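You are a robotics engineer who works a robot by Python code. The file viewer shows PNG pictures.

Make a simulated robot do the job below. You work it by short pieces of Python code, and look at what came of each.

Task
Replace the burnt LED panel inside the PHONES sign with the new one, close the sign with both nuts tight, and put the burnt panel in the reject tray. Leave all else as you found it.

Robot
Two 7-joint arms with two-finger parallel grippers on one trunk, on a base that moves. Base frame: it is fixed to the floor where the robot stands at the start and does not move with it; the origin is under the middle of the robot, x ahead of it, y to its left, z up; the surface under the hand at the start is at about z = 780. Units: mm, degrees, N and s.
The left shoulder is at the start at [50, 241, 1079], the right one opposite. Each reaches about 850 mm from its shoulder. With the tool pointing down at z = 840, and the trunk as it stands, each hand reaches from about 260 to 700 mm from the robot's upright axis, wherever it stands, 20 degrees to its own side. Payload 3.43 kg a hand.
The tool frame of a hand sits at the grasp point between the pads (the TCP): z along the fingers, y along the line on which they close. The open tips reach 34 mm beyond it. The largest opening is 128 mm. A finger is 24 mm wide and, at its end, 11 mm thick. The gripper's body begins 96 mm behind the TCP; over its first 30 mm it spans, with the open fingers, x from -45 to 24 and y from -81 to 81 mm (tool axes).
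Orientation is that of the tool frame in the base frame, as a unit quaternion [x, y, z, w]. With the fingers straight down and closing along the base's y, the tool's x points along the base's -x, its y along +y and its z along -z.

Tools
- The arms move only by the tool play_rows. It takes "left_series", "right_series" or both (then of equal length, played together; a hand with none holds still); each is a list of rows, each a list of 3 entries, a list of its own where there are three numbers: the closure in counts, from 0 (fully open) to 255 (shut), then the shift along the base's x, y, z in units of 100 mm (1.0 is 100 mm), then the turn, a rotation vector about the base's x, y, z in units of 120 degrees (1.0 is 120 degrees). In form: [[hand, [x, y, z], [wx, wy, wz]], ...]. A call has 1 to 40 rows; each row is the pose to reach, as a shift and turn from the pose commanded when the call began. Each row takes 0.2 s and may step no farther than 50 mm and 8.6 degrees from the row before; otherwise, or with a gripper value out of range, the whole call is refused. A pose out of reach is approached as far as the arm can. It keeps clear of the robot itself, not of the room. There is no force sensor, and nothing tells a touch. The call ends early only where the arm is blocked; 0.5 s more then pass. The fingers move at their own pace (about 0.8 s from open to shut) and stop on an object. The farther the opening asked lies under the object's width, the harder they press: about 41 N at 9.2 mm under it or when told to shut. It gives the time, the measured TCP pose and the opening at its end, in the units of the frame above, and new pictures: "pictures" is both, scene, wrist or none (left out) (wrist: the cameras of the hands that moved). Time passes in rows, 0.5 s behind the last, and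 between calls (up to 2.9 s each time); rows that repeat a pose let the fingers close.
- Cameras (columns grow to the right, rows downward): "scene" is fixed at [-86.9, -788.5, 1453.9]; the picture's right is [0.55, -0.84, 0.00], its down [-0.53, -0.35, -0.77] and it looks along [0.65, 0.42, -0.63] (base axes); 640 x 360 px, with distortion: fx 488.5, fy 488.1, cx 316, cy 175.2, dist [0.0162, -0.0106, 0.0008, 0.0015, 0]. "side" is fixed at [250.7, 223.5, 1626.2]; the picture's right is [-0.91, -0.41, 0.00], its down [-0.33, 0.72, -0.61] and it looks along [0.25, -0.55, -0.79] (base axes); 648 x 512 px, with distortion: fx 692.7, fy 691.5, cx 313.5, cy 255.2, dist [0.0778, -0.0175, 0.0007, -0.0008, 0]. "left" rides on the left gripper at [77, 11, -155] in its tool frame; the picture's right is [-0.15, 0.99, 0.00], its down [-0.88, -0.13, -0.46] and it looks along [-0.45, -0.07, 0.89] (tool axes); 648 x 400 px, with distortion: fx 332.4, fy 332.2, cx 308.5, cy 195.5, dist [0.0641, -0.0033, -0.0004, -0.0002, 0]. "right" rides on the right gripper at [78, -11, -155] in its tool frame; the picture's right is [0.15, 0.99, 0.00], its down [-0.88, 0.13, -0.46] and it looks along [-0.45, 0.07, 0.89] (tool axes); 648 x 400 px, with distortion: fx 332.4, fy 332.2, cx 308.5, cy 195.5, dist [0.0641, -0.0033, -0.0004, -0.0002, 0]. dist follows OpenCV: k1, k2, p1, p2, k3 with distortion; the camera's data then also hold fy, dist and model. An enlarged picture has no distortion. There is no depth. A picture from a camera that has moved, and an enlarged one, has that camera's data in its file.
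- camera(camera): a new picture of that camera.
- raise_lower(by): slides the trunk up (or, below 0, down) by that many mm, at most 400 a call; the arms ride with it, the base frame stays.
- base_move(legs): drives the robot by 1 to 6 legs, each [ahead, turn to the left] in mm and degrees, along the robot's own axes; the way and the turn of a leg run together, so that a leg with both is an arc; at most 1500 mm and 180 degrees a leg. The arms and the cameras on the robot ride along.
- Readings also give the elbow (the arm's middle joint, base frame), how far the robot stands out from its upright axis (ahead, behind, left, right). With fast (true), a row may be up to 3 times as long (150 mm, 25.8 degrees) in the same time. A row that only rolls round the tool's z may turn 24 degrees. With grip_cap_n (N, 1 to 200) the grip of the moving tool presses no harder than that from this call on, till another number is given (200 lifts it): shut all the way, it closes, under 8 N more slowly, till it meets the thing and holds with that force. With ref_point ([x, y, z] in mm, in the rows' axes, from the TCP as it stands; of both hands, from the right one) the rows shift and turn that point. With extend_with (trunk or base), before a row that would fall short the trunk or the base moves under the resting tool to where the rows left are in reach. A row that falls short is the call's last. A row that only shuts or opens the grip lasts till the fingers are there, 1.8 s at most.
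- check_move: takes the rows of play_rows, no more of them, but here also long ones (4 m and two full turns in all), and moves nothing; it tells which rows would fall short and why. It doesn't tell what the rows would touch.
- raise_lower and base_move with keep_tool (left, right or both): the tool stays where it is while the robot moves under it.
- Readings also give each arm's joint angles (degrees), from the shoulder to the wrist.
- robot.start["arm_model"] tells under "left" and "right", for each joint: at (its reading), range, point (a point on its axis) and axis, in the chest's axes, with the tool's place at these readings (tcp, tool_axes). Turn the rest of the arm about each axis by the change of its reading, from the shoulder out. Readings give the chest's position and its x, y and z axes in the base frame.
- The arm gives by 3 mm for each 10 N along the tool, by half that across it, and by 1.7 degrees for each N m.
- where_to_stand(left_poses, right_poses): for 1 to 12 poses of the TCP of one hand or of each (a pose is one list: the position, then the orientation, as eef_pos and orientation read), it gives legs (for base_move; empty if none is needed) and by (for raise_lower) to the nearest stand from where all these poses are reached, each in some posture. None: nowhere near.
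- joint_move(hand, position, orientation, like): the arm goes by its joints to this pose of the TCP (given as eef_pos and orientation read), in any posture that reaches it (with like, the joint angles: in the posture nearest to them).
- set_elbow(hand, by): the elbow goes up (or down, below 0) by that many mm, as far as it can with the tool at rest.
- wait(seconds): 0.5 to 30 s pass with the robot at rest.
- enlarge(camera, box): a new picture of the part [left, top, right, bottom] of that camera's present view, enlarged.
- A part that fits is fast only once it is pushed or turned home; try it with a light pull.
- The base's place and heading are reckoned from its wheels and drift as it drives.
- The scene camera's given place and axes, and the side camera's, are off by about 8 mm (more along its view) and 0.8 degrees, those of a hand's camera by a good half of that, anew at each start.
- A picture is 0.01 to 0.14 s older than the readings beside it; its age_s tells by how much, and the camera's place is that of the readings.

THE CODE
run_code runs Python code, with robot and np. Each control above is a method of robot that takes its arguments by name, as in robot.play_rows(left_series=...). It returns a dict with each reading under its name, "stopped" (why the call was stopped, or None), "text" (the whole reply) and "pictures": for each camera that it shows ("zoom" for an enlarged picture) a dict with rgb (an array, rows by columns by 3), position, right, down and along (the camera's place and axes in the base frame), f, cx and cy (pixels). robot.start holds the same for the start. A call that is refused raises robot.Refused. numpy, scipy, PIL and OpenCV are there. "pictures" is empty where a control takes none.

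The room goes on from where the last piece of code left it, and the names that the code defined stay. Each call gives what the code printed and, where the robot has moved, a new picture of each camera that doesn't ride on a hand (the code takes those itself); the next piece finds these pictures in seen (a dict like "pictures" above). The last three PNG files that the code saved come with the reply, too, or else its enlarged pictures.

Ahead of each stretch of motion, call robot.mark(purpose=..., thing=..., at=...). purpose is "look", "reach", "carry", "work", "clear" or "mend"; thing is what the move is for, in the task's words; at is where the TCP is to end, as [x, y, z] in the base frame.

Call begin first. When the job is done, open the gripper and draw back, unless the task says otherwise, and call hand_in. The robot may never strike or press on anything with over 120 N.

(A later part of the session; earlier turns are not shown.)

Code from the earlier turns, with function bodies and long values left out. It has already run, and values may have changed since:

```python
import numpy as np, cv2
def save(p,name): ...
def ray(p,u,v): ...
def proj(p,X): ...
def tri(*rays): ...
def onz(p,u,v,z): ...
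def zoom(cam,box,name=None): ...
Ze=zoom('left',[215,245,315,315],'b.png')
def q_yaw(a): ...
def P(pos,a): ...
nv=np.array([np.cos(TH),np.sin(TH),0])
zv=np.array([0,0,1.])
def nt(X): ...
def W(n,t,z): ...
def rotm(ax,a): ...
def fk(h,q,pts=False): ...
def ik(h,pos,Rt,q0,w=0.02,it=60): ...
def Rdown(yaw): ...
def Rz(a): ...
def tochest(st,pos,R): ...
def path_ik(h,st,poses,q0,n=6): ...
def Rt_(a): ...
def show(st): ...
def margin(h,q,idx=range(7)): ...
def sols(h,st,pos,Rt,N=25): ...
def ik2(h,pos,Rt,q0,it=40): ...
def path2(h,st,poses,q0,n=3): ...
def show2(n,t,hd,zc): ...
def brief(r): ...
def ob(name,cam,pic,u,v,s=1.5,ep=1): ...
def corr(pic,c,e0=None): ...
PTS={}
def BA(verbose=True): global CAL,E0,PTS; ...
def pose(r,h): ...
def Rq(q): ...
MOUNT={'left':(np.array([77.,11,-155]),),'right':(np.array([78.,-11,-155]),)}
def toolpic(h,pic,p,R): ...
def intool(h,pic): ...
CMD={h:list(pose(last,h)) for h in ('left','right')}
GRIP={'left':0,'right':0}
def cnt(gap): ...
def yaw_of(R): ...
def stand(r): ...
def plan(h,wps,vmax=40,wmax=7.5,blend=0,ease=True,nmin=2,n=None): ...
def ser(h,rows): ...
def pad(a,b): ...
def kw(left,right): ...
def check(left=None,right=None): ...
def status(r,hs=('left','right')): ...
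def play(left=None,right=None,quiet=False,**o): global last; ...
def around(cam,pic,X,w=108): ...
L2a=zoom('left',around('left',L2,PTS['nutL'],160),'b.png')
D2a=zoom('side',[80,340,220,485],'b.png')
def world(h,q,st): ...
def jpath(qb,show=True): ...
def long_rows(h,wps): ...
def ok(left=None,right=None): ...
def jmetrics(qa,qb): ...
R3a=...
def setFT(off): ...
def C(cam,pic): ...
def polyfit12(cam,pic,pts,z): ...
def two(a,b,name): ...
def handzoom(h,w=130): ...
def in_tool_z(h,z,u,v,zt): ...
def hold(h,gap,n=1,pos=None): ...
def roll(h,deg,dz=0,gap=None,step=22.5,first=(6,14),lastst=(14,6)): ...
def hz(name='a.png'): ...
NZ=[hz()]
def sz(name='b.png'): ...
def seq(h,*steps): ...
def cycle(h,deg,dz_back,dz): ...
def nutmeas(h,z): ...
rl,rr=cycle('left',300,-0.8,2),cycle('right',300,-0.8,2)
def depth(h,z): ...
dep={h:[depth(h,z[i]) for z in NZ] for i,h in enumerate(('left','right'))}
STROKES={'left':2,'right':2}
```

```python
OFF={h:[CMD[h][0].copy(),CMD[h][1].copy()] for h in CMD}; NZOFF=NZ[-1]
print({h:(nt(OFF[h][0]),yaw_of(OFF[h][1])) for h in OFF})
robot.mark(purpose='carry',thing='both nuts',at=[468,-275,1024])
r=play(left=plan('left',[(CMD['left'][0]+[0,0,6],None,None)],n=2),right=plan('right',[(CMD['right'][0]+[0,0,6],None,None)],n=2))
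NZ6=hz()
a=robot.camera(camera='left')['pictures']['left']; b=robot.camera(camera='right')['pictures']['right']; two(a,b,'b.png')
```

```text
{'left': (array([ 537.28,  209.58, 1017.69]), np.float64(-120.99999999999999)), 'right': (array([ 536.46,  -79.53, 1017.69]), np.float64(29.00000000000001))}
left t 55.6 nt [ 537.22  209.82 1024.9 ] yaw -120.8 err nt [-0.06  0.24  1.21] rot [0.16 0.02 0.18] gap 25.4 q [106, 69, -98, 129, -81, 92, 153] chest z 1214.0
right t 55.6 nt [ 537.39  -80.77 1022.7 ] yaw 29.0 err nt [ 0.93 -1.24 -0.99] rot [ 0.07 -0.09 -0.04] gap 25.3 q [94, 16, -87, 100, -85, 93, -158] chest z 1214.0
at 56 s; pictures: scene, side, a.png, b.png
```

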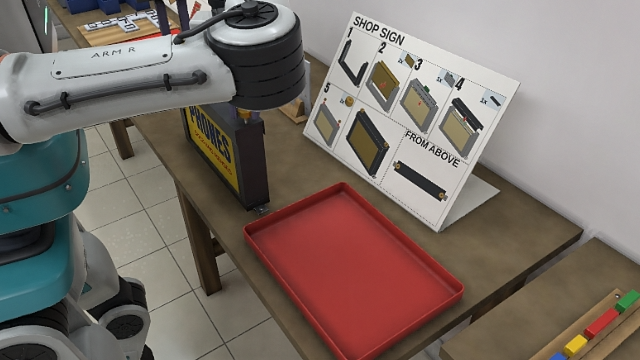

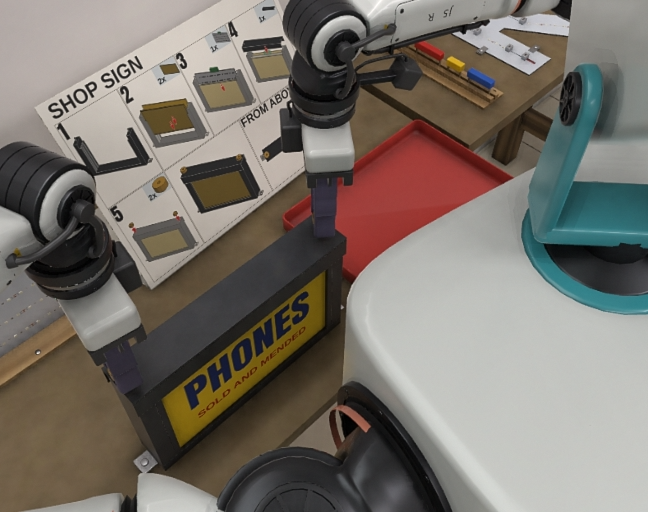

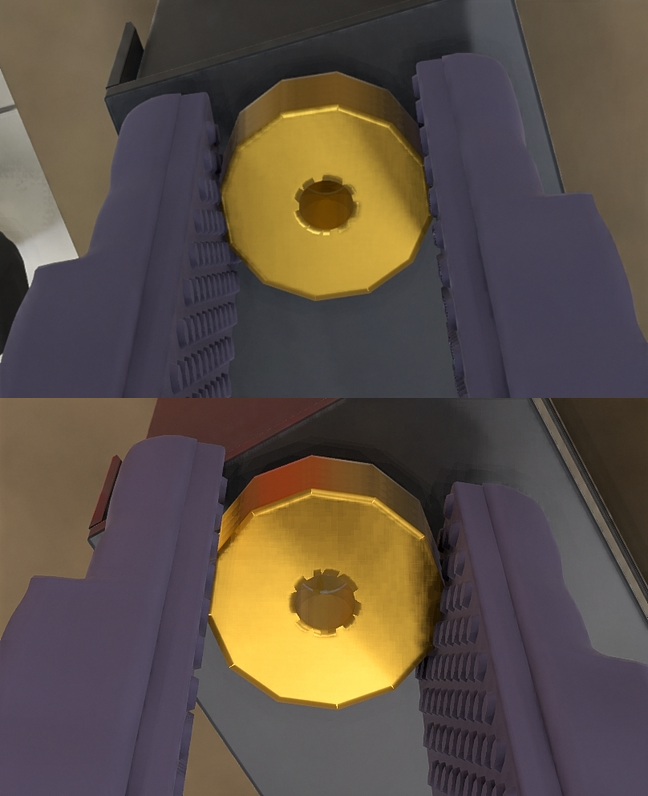

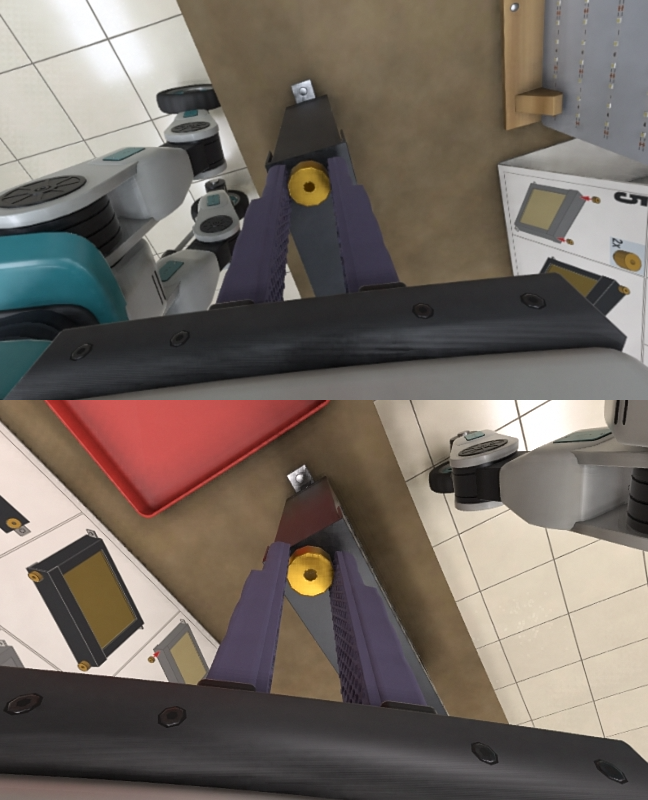

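```python
def cmdpic(h,pic):
    # picture with the camera placed by the commanded pose (readings are noisy)
    p,R=CMD[h]; m=MOUNT[h]; d=dict(pic); d.update(position=p+R@m['position'],right=R@m['right'],down=R@m['down'],along=R@m['along']); return d
L6=cmdpic('left',zoom('left',[460,90,590,200],'a.png')); L6f=cmdpic('left',zoom('left',[250,60,358,127]))
R6f=cmdpic('right',zoom('right',[245,45,353,112]))
PARK={'left':W(540,320,0),'right':W(680,-90,0)}
robot.mark(purpose='carry',thing='both nuts',at=[float(x) for x in PARK['right']+[0,0,817]])
pl,pr=CMD['left'][0],CMD['right'][0]
rl=plan('left',[(pl+[0,0,20],None,None),(W(538,265,1040),None,None),(PARK['left']+[0,0,940],None,None),(PARK['left']+[0,0,832],None,None)],vmax=[12,30,38,35],blend=0.7,n=14)
rr=plan('right',[(pr+[0,0,20],None,None),(W(605,-84,1040),None,None),(PARK['right']+[0,0,940],None,None),(PARK['right']+[0,0,832],None,None)],vmax=[12,30,38,35],blend=0.7,n=14)
print([nt(x[1]) for x in rr])
o,t=ok(left=rl,right=rr); print(t)
if o:
    r=play(left=rl,right=rr,pictures='wrist')
    L7=cmdpic('left',r['pictures']['left']); R7=cmdpic('right',r['pictures']['right']); two(L7,R7,'b.png')
    two(L6f,R6f,'c.png')
```

```text
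[array([ 536.46,  -79.53, 1029.08]), array([ 537.87,  -79.62, 1038.25]), array([ 550.23,  -80.43, 1042.43]), array([ 573.36,  -81.94, 1041.7 ]), array([ 597.12,  -83.52, 1037.67]), array([ 618.03,  -85.05, 1022.11]), array([636.74, -86.54, 997.68]), array([655.35, -88.03, 972.87]), array([671.99, -89.36, 947.65]), array([679.63, -89.97, 920.6 ]), array([680.  , -90.  , 892.07]), array([680.  , -90.  , 863.47]), array([680.  , -90.  , 842.01]), array([680., -90., 832.])]
right hand would fall short: row 7, 8, 9, 10, 11, 12, 13, 14 (row 7: joint 7 at its end (1 is at the shoulder); short by 31.0 mm and 1.0 degrees; another posture of the arm reaches the last pose; with extend_with the robot looks for a place from which the rows are in reach)
at 56 s; pictures: scene, side, a.png
```

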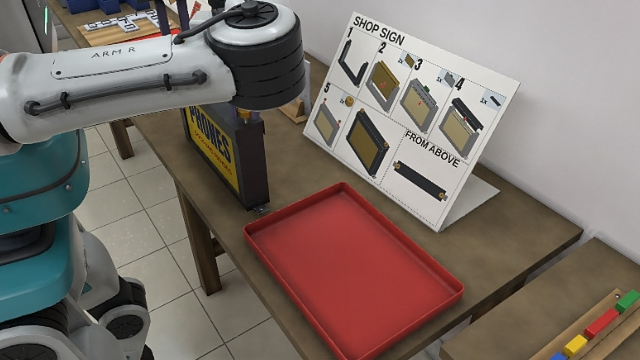

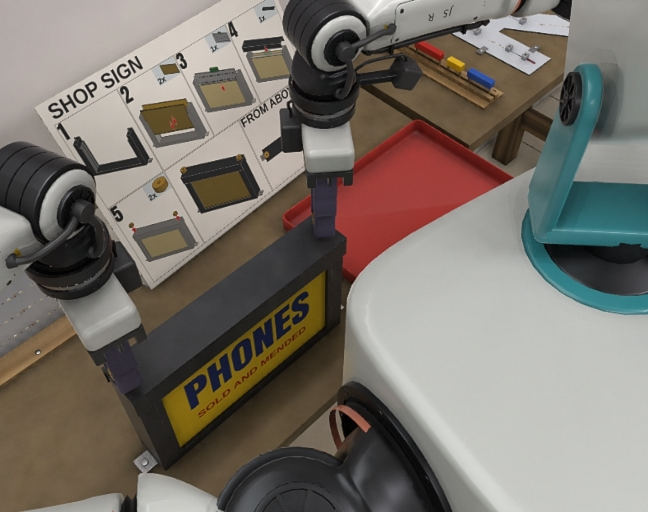

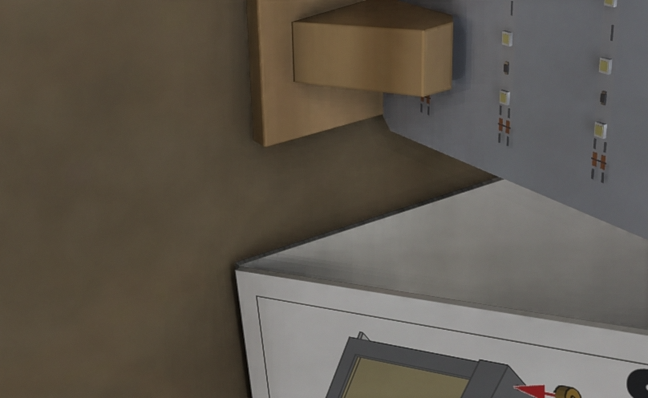

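```python
PARK={'left':W(540,340,0),'right':W(670,-85,0)}
robot.mark(purpose='carry',thing='both nuts',at=[float(x) for x in PARK['right']+[0,0,817]])
rl=plan('left',[(pl+[0,0,20],None,None),(W(538,275,1040),-30,None),(PARK['left']+[0,0,940],-51,None),(PARK['left']+[0,0,832],None,None)],vmax=[12,30,38,35],blend=0.7,n=22)
rr=plan('right',[(pr+[0,0,20],None,None),(W(605,-82,1040),-55,None),(PARK['right']+[0,0,925],-86,None),(PARK['right']+[0,0,832],None,None)],vmax=[12,30,38,35],wmax=8,blend=0.7,n=24)
o,t=ok(left=rl,right=rr); print(t)
if o:
    r=play(left=rl,right=rr,pictures='wrist')
    L7=cmdpic('left',r['pictures']['left']); R7=cmdpic('right',r['pictures']['right']); two(L7,R7,'b.png')
    two(L6f,R6f,'c.png')
```

```text
every row is in reach
left t 60.7 nt [539.81 340.62 832.3 ] yaw 158.1 err nt [-0.19  0.62  0.3 ] rot [-0.2  -0.16  0.1 ] gap 25.4 q [85, 86, -114, 119, -106, 65, 49] chest z 1212.0
right t 60.7 nt [666.92 -83.44 832.1 ] yaw -111.9 err nt [-3.08  1.56  0.1 ] rot [ 0.1  -0.06  0.14] gap 25.3 q [79, 0, -101, 55, -93, 75, -46] chest z 1212.0
at 61 s; pictures: scene, side, b.png, c.png
```

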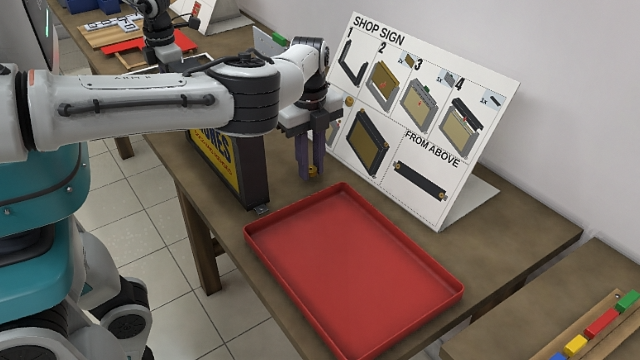

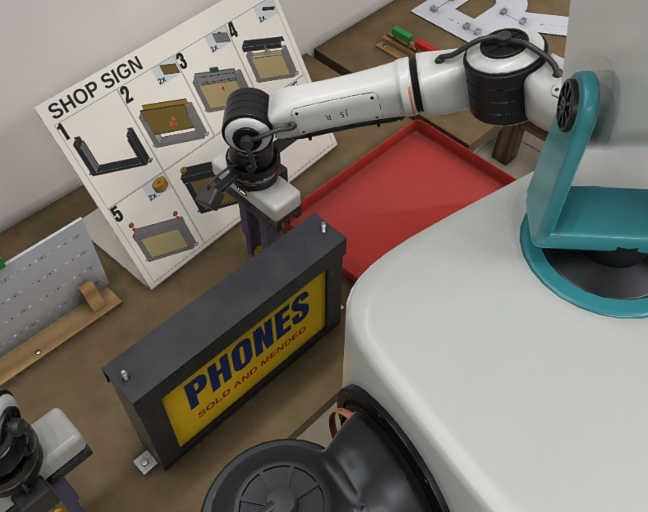

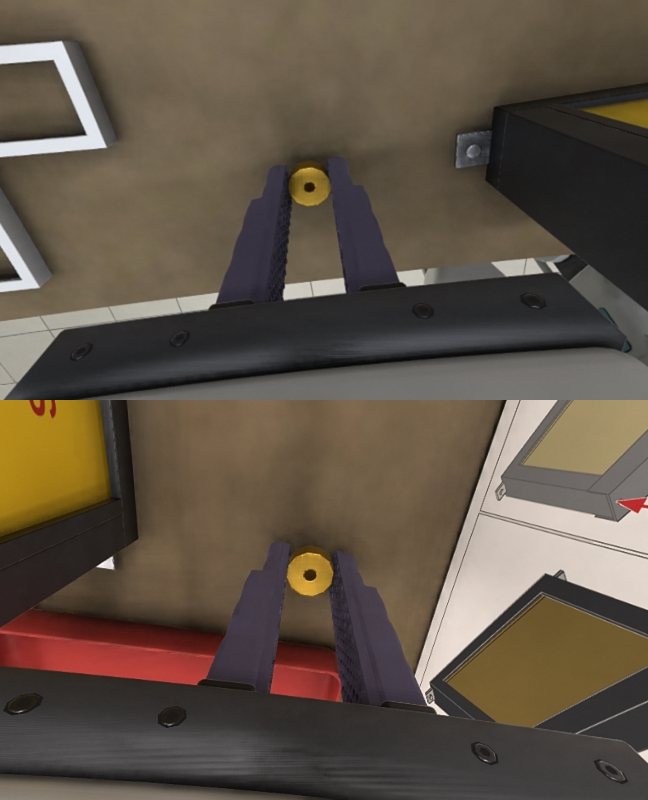

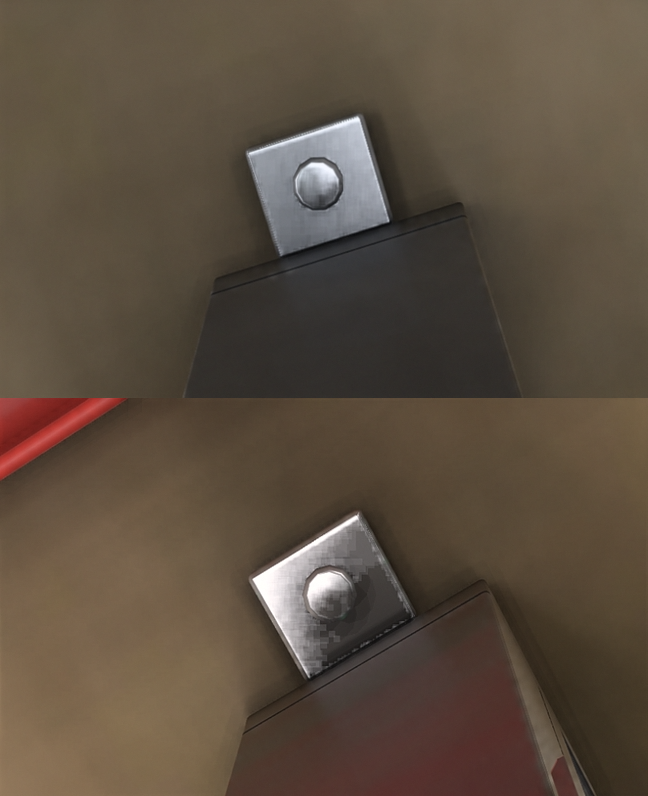

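```python
L7a=cmdpic('left',zoom('left',[430,85,570,200],'a.png')); R7a=cmdpic('right',zoom('right',[70,100,178,180],'b.png'))
D7=zoom('side',[290,195,360,255],'c.png')
```

```text
at 61 s; pictures: a.png, b.png, c.png
```

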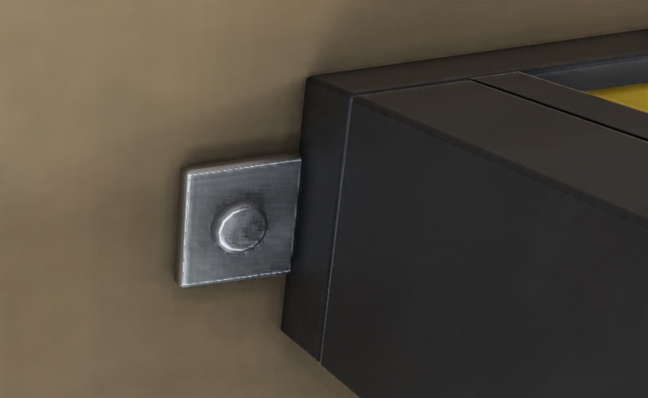

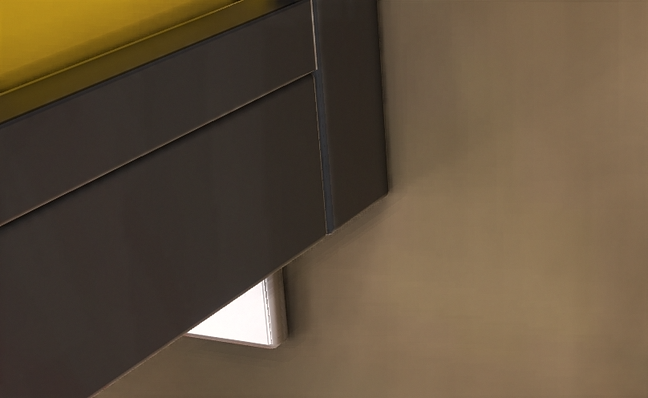

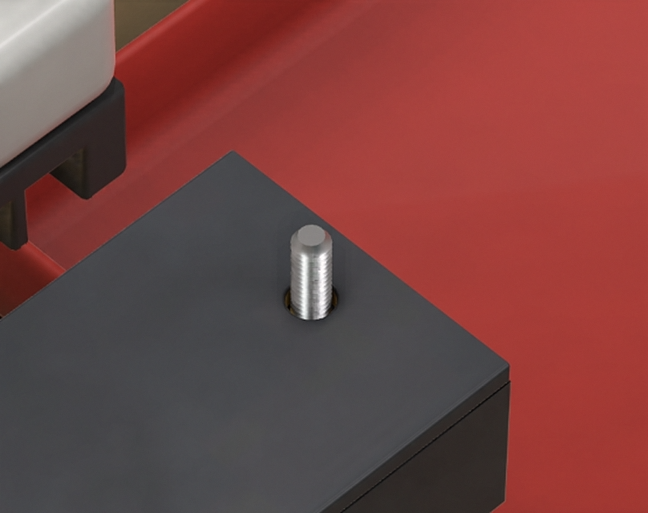

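```python
BIAS={'left':W(0.3,0.9,0.2),'right':W(-0.2,-0.2,-0.3)}
def addb(h,p): d=dict(p); d['position']=p['position']+BIAS[h]; return d
ob('botBL','left',addb('left',L6f),462,203); ob('botBL','left',addb('left',L7a),307,77)
ob('botFL','left',addb('left',L6f),216,277); ob('botFL','left',addb('left',L7a),281,330); ob('botFL','side',D2a,381,462)
ob('botBR','right',addb('right',R6f),248,316); ob('botBR','right',addb('right',R7a),388,192)
ob('footL','left',addb('left',L6f),318.5,183); ob('footL','left',addb('left',L7a),241,228); ob('footR','right',addb('right',R6f),329,193)
ob('boardBL','left',addb('left',L6),235,266)
BA()
```

```text
cost 49.7 E0 [ 1.51 -0.61 -0.17]
scene [ 4.52 -7.4  17.    0.06 -0.71  0.47]
side [-9.33  1.64 -7.73  0.36  0.38  0.87]
left [ -1.57  -4.72 -11.69   0.25   0.32   0.15]
right [-1.64  0.82  7.05 -0.01  0.21 -0.46]
boardBL [ 720.62 -216.25  782.79] nt [749.16  69.44 782.79] sd [1.13 1.27 2.15]
boardBR [ 585.18 -614.75  781.94] nt [ 772.85 -350.77  781.94] sd [1.96 1.91 2.49]
botBL [603.96  -8.68 777.18] nt [563.24 218.2  777.18] sd [1.24 1.15 3.43]
botBR [ 486.28 -295.69  775.41] nt [561.64 -92.   775.41] sd [0.92 0.71 1.99]
botFL [557.11  11.14 779.19] nt [512.37 219.02 779.19] sd [0.63 0.6  1.53]
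capBL [608.48  -6.81 975.11] nt [566.73 221.63 975.11] sd [0.57 0.54 0.92]
capBR [ 489.03 -296.74  975.18] nt [564.59 -91.94 975.18] sd [0.48 0.47 0.91]
capFL [555.92  14.83 975.13] nt [509.89 222.   975.13] sd [0.6  0.53 0.92]
capFR [ 436.35 -275.08  975.18] nt [507.62 -91.59 975.18] sd [0.45 0.46 0.88]
footL [585.83  13.06 784.84] nt [538.28 231.56 784.84] sd [0.56 0.52 1.48]
footR [ 458.81 -294.65  781.04] nt [ 535.78 -101.32  781.04] sd [0.75 0.64 2.88]
nutL [577.85  -6.45 991.89] nt [538.19 210.49 991.89] sd [0.6  0.58 0.94]
nutR [ 467.21 -274.95  992.01] nt [536.19 -79.91 992.01] sd [0.46 0.45 0.9 ]
panTL [881.41  51.35 935.63] nt [797.99 377.79 935.63] sd [2.24 1.52 1.89]
panTR [ 778.88 -197.41  935.71] nt [796.11 108.74 935.71] sd [1.35 1.09 1.83]
sscrew [803.25 -62.63 787.48] nt [768.23 242.83 787.48] sd [1.26 0.85 1.88]
tabFR [ 216.36 -613.35  781.72] nt [ 430.37 -487.63  781.72] sd [1.61 2.53 2.39]
big [('boardBL', 'side', array([3. , 1.5])), ('tabFR', 'right', array([ 2.2, -0. ])), ('footR', 'right', array([-0.1,  2.1]))]
at 61 s; pictures: none, as the robot has not moved
```

```python
r=play(left=plan('left',[(PARK['left']+[0,0,814.3],None,None)],n=4),right=plan('right',[(PARK['right']+[0,0,814.3],None,None)],n=4))
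NP0=hz('a.png')
robot.mark(purpose='clear',thing='both nuts',at=[float(x) for x in PARK['right']+[0,0,814]])
r=play(left=hold('left',42),right=hold('right',42))
NP1=hz('b.png')
PK={h:[CMD[h][0].copy(),CMD[h][1].copy()] for h in CMD}
```

```text
left t 61.8 nt [541.39 340.18 818.6 ] yaw 158.0 err nt [1.39 0.18 4.3 ] rot [-0.29 -0.29 -0.01] gap 25.4 q [86, 84, -119, 117, -107, 61, 50] chest z 1212.2
right t 61.8 nt [669.6 -84.2 814.9] yaw -111.9 err nt [-0.4  0.8  0.6] rot [ 0.1  -0.06  0.14] gap 25.3 q [77, -2, -102, 51, -94, 73, -47] chest z 1212.2
left t 62.7 nt [540.65 340.42 815.5 ] yaw 158.0 err nt [0.65 0.42 1.2 ] rot [ 0.    0.   -0.01] gap 42.1 q [86, 83, -119, 117, -107, 61, 50] chest z 1211.8
right t 62.7 nt [669.29 -85.83 814.8 ] yaw -111.9 err nt [-0.71 -0.83  0.5 ] rot [ 0.1  -0.06  0.14] gap 42.2 q [77, -2, -102, 52, -94, 73, -47] chest z 1211.8
at 63 s; pictures: scene, side, a.png, b.png
```

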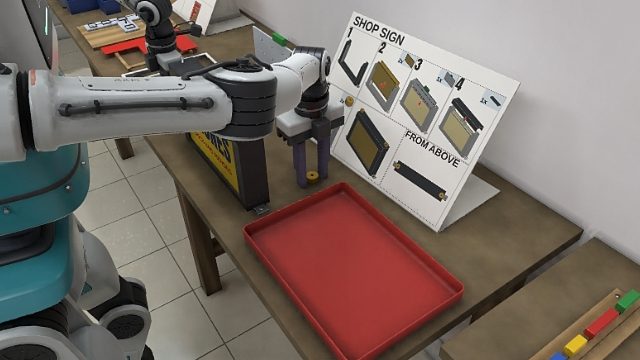

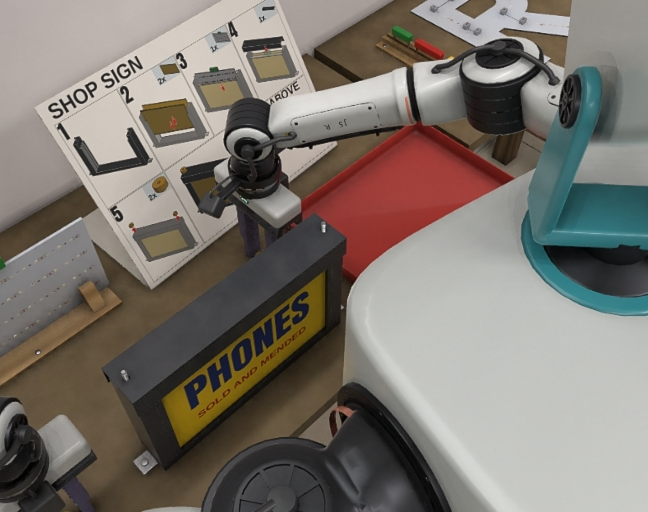

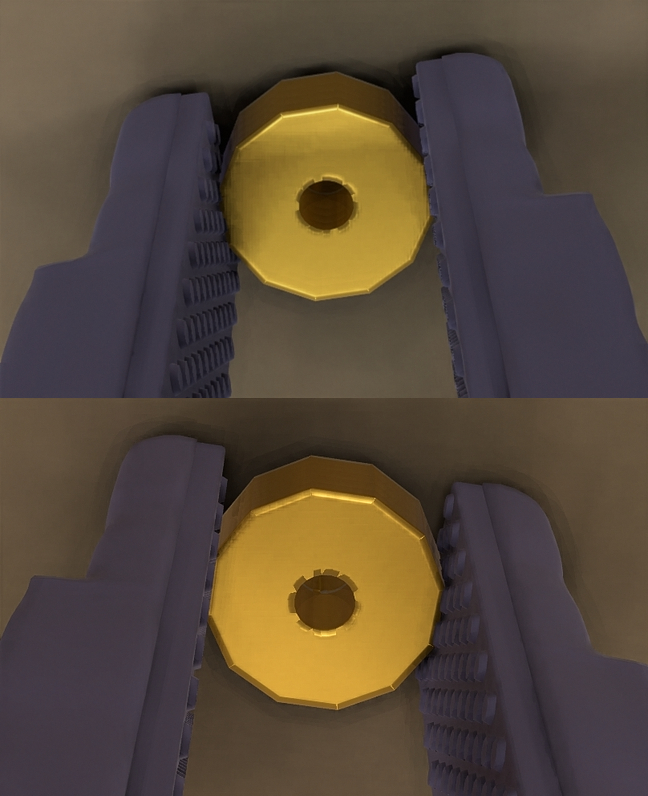

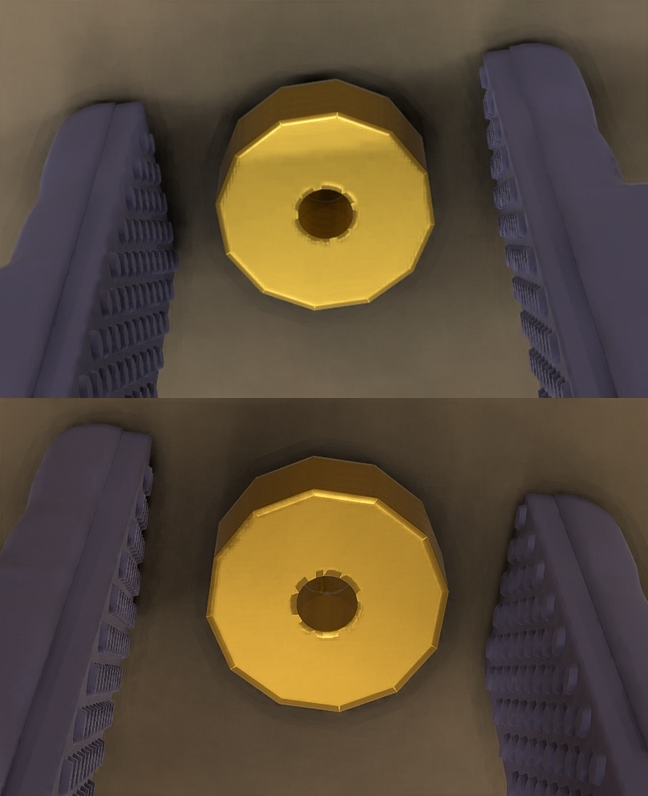

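```python
def vert(pic,u,v,P):
    o,d=ray(pic,u,v); X,e=tri((o,d),(np.array(P),zv)); return X[2],e
print(vert(C('side',D2a),285,273,PTS['capFL']),vert(C('left',L2a),478,123,PTS['capBL']),vert(C('right',R3a),187,48,PTS['capBR']),vert(C('right',R3a),482,92,PTS['capFR']),vert(C('left',Ze),396,58,PTS['capFL']))
PK['left'][0][2]=817.0; PK['right'][0][2]=814.8
YS=-22.4
SC=(PTS['nutL']+PTS['nutR'])/2; SC[2]=0; print(nt(SC))
CAPG=SC-BIAS['left']*[1,1,0]+[0,0,988]
robot.mark(purpose='reach',thing='top cap of the sign',at=[float(x) for x in CAPG])
rl=plan('left',[(PARK['left']+[0,0,860],None,None),(W(540,325,990),-30,70),(W(538,230,1060),-30,84),(CAPG+[0,0,50],Rdown(YS+90),None)],vmax=[30,40,40,40],wmax=8,blend=0.8)
rr=plan('right',[(PARK['right']+[0,0,860],None,None),(W(655,-130,970),None,None),(W(545,-195,1060),Rdown(YS-90),36)],vmax=[30,40,40],blend=0.8)
print(len(rl),len(rr),[nt(x[1]) for x in rl])
o,t=ok(left=rl,right=rr); print(t)
if o:
    r=play(left=rl,right=rr,pictures='wrist')
    L8=addb('left',cmdpic('left',r['pictures']['left'])); R8=addb('right',cmdpic('right',r['pictures']['right'])); two(L8,R8,'b.png')
    print(proj(C('left',L8),[PTS[k] for k in('capFL','capBL')]+[PTS['nutL']-[0,0,2]]))
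```

```text
(np.float64(942.4768659563307), [0.0, 0.0]) (np.float64(944.7243807709164), [0.1, 0.1]) (np.float64(944.9341257447827), [0.2, 0.2]) (np.float64(944.4220935235561), [0.3, 0.3]) (np.float64(939.5249669034628), [0.6, 0.6])
[537.19  65.29   0.  ]
15 10 [array([540.  , 340.  , 830.26]), array([540.  , 339.15, 860.25]), array([540.  , 336.23, 892.68]), array([540.  , 332.36, 926.2 ]), array([540.  , 328.49, 959.72]), array([539.85, 318.77, 988.86]), array([ 539.43,  298.13, 1009.8 ]), array([ 538.92,  273.63, 1027.85]), array([ 538.4 ,  249.06, 1045.78]), array([ 537.98,  219.75, 1055.79]), array([ 537.69,  183.26, 1053.79]), array([ 537.43,  144.91, 1048.7 ]), array([ 537.17,  106.57, 1043.6 ]), array([ 536.98,   77.81, 1039.78]), array([ 536.89,   64.39, 1038.  ])]
every row is in reach
left t 66.2 nt [ 536.7    65.09 1039.  ] yaw 67.8 err nt [-0.2  0.7  1. ] rot [ 0.25 -0.03  0.23] gap 83.7 q [105, 39, -94, 118, -78, 89, 1] chest z 1213.0
right t 66.2 nt [ 545.53 -194.61 1060.5 ] yaw -112.0 err nt [0.53 0.39 0.5 ] rot [ 0.19 -0.13  0.38] gap 37.1 q [102, 34, -89, 103, -79, 95, -32] chest z 1213.0
[[363.77 314.69]
 [302.91 321.39]
 [332.97 321.93]]
at 66 s; pictures: scene, side, b.png
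```

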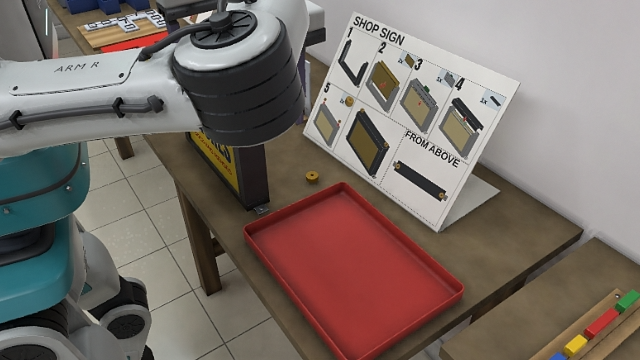

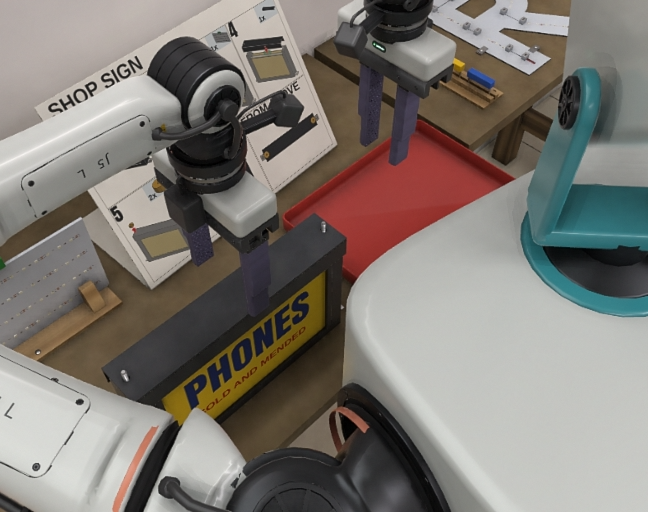

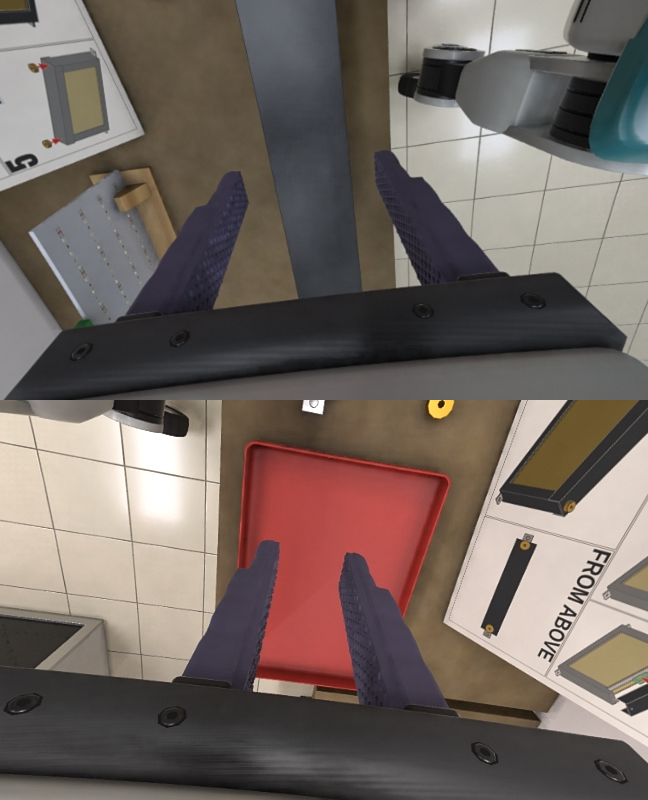

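```python
def edge_scan(pic,cam,P0,P1,half=4.0,n=12,dirv=None):
    """subpixel edge offsets (mm along dirv) of a predicted 3-D line"""
    p=C(cam,pic); g=pic['rgb'].astype(np.float32); out=[]
    ss=np.linspace(-half,half,81)
    for f in np.linspace(0,1,n):
        X=P0+(P1-P0)*f; uv=proj(p,X+np.outer(ss,dirv)).astype(np.float32)
        if uv.min()<1 or uv[:,0].max()>g.shape[1]-2 or uv[:,1].max()>g.shape[0]-2: out.append(np.nan); continue
        v=cv2.remap(g,uv[None,:,0],uv[None,:,1],cv2.INTER_LINEAR)[0]
        d=np.linalg.norm(np.gradient(cv2.GaussianBlur(v[None],(0,0),1.5)[0],axis=0),axis=1); k=np.argmax(d); w=d[max(0,k-4):k+5]**2
        out.append((ss[max(0,k-4):k+5]*w).sum()/w.sum())
    return np.array(out)
L8z=addb('left',cmdpic('left',zoom('left',[150,0,470,200])))
for n0 in (537.2-28.5,537.2+28.5):
    print(n0,edge_scan(L8z,'left',W(n0-0.4,0,975.1),W(n0+0.5,135,975.1),dirv=nv))
r=play(left=plan('left',[(CAPG,None,72)],vmax=20))
robot.mark(purpose='reach',thing='top cap of the sign',at=[float(x) for x in CAPG])
r=play(left=hold('left',40),pictures='wrist'); L9=r['pictures']['left']; save(L9,'a.png')
```

```text
508.70000000000005 [-0.66 -0.61 -0.42 -0.55 -0.42 -0.98 -0.92 -0.24 -0.84   nan   nan   nan]
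565.7 [-1.09 -0.63 -0.53 -0.54 -0.49 -0.46 -0.38 -0.98   nan   nan   nan   nan]
left t 67.6 nt [536.33  64.4  989.1 ] yaw 67.7 err nt [-0.56  0.01  1.1 ] rot [ 0.25 -0.03  0.13] gap 76.9 q [100, 39, -99, 120, -85, 84, 2] chest z 1213.7
left t 68.2 nt [536.24  64.36 989.  ] yaw 67.7 err nt [-0.66 -0.03  1.  ] rot [ 0.25 -0.03  0.13] gap 57.4 q [100, 39, -99, 120, -85, 84, 2] chest z 1213.7
at 68 s; pictures: scene, side, a.png
```

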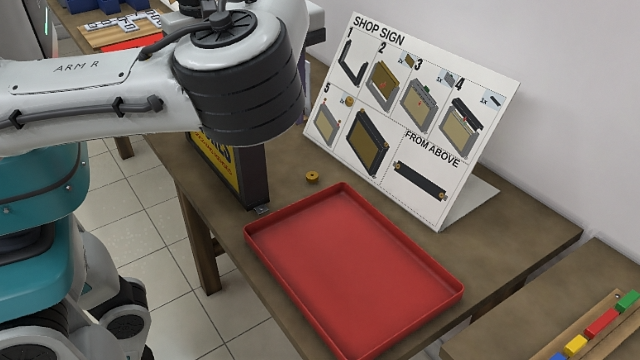

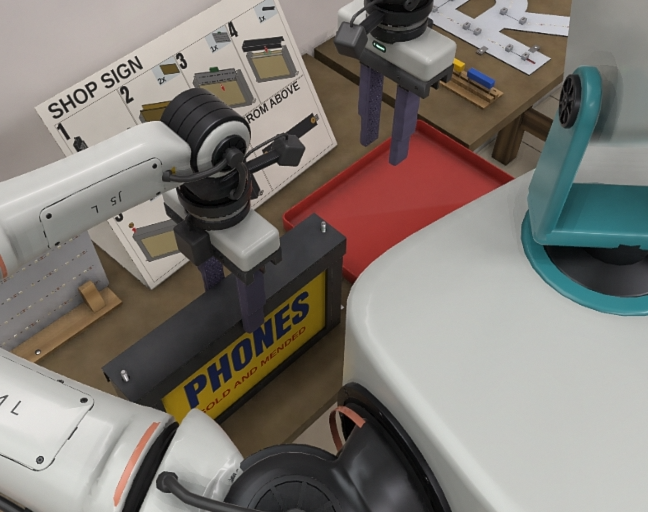

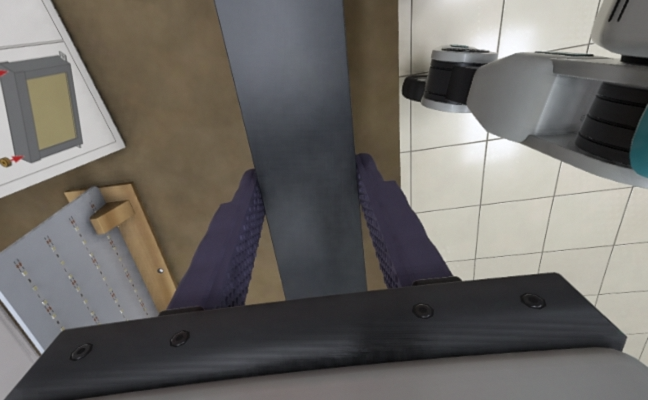

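```python
CAPG=CAPG+W(-0.4,0,0)
CAPPARK=W(672,160,988-944.7+780.3)
robot.mark(purpose='carry',thing='top cap of the sign',at=[float(x) for x in CAPPARK])
r=play(left=plan('left',[(CAPG+[0,0,18],None,None),(CAPG+[0,0,56],None,None)],vmax=[8,20]),pictures='wrist')
L10=r['pictures']['left']; save(L10,'a.png')
D10=zoom('side',[270,170,378,280],'b.png'); D10l=zoom('side',[75,320,183,420],'c.png')
```

```text
left t 69.9 nt [ 537.26   63.7  1044.7 ] yaw 67.8 err nt [ 0.77 -0.69  0.7 ] rot [ 0.25 -0.03  0.23] gap 57.4 q [107, 39, -95, 118, -76, 89, 0] chest z 1212.0
at 70 s; pictures: scene, side, a.png, b.png, c.png
```

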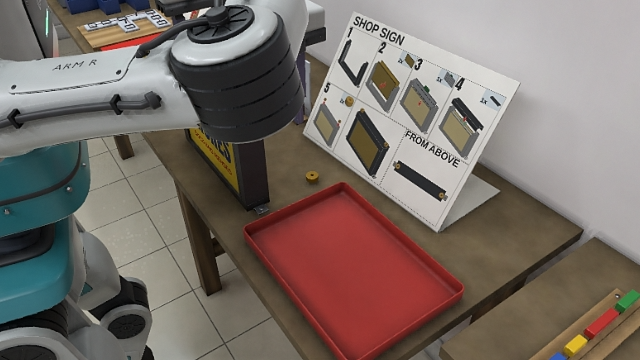

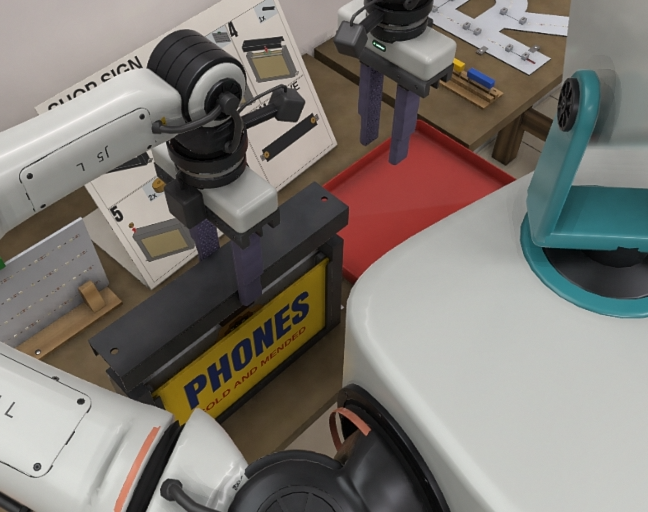

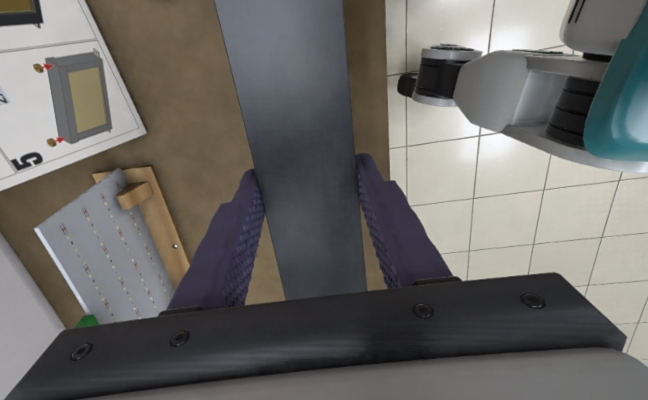

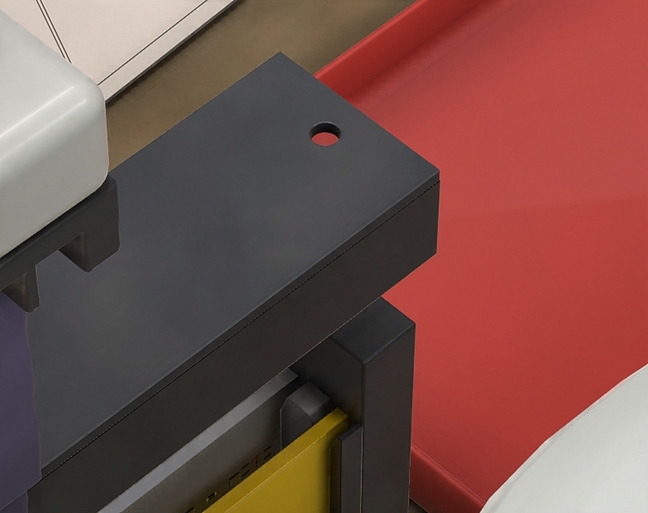

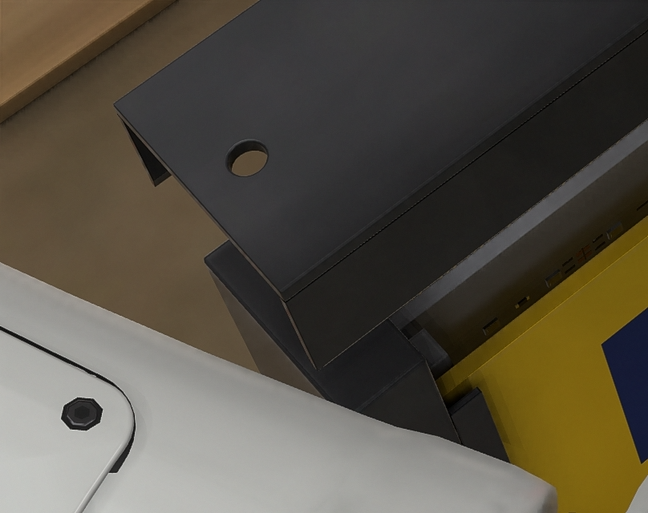

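```python
r=play(left=plan('left',[(W(622,115,1040),None,None)],vmax=35),pictures='wrist')
L11=addb('left',cmdpic('left',r['pictures']['left'])); save(L11,'a.png')
L11a=addb('left',cmdpic('left',zoom('left',[380,170,510,290],'b.png')))
D11=zoom('side',[100,200,360,420],'c.png')
```

```text
left t 71.3 nt [ 622.87  116.62 1037.9 ] yaw 67.7 err nt [ 0.87  1.62 -2.1 ] rot [ 0.25 -0.03  0.13] gap 57.4 q [104, 45, -96, 105, -80, 91, -18] chest z 1211.9
at 71 s; pictures: scene, side, a.png, b.png, c.png
```

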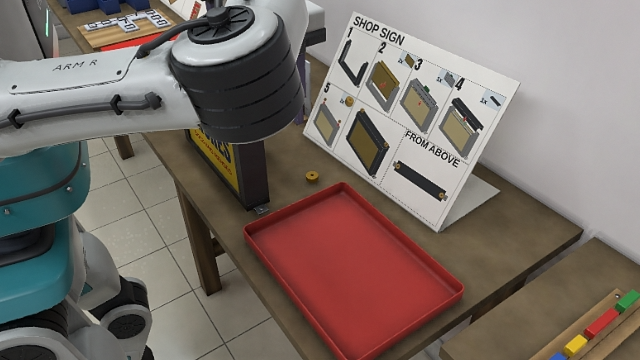

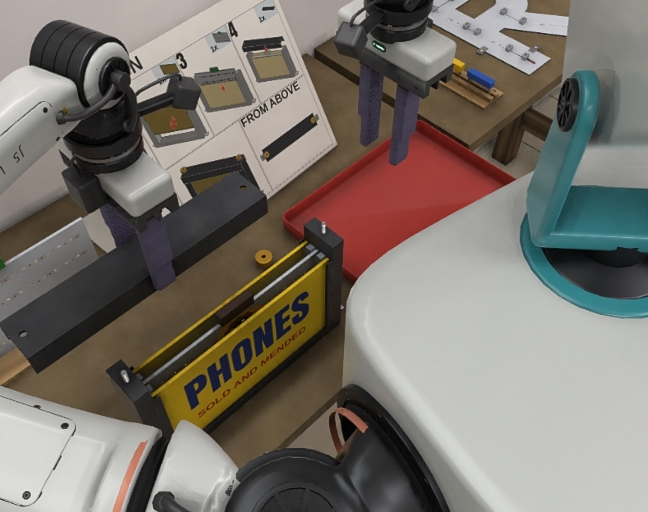

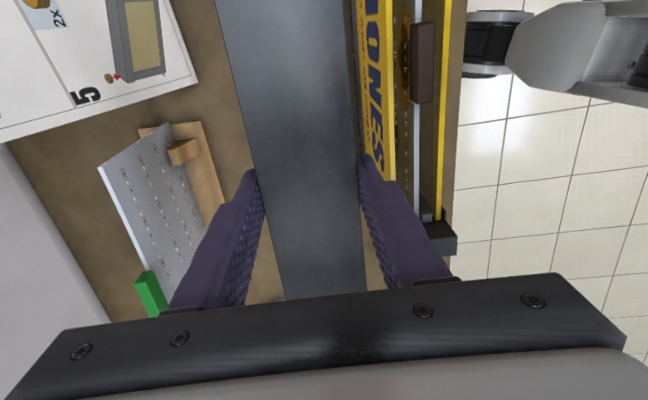

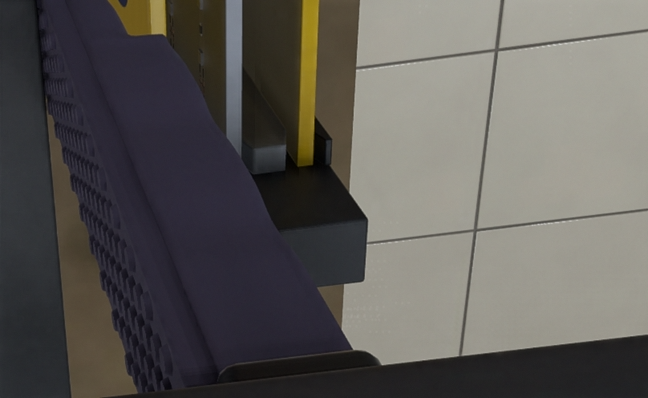

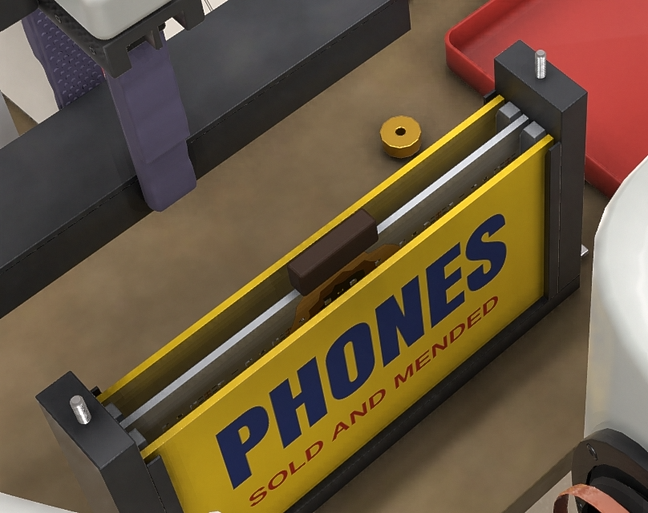

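```python
D11r=zoom('side',[280,210,360,280],'a.png'); D11l=zoom('side',[100,350,180,420],'b.png')
L11b=addb('left',cmdpic('left',zoom('left',[350,10,500,120],'c.png')))
D11t=zoom('side',[195,280,275,345])
L11c=addb('left',cmdpic('left',zoom('left',[80,110,240,330])))
```

```text
at 71 s; pictures: a.png, b.png, c.png
```

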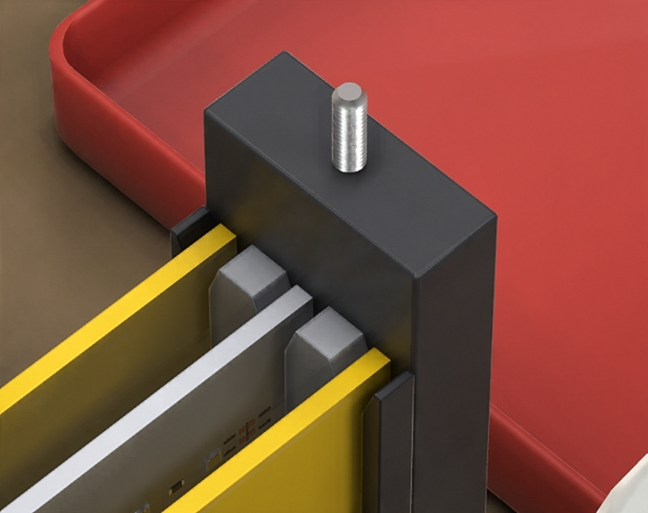

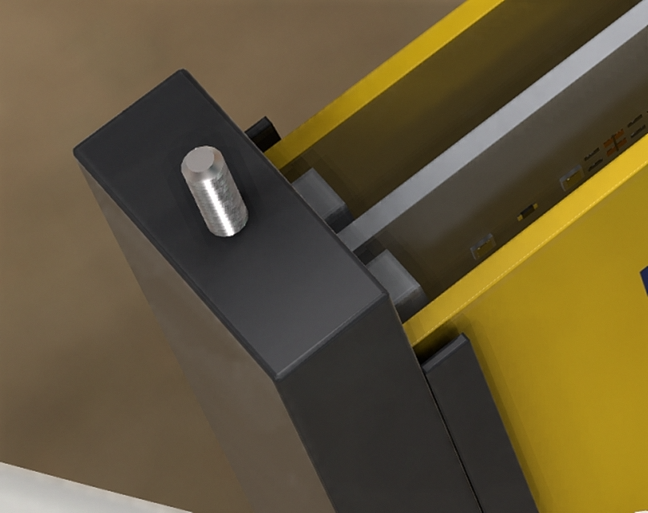

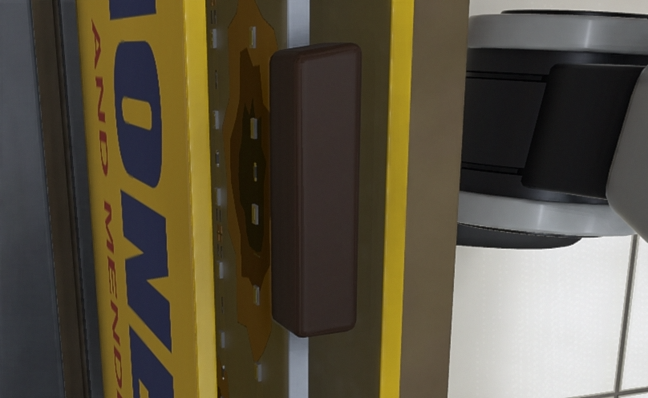

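```python
save(D11t,'a.png'); save(L11c,'b.png')
```

```text
at 71 s; pictures: a.png, b.png
```

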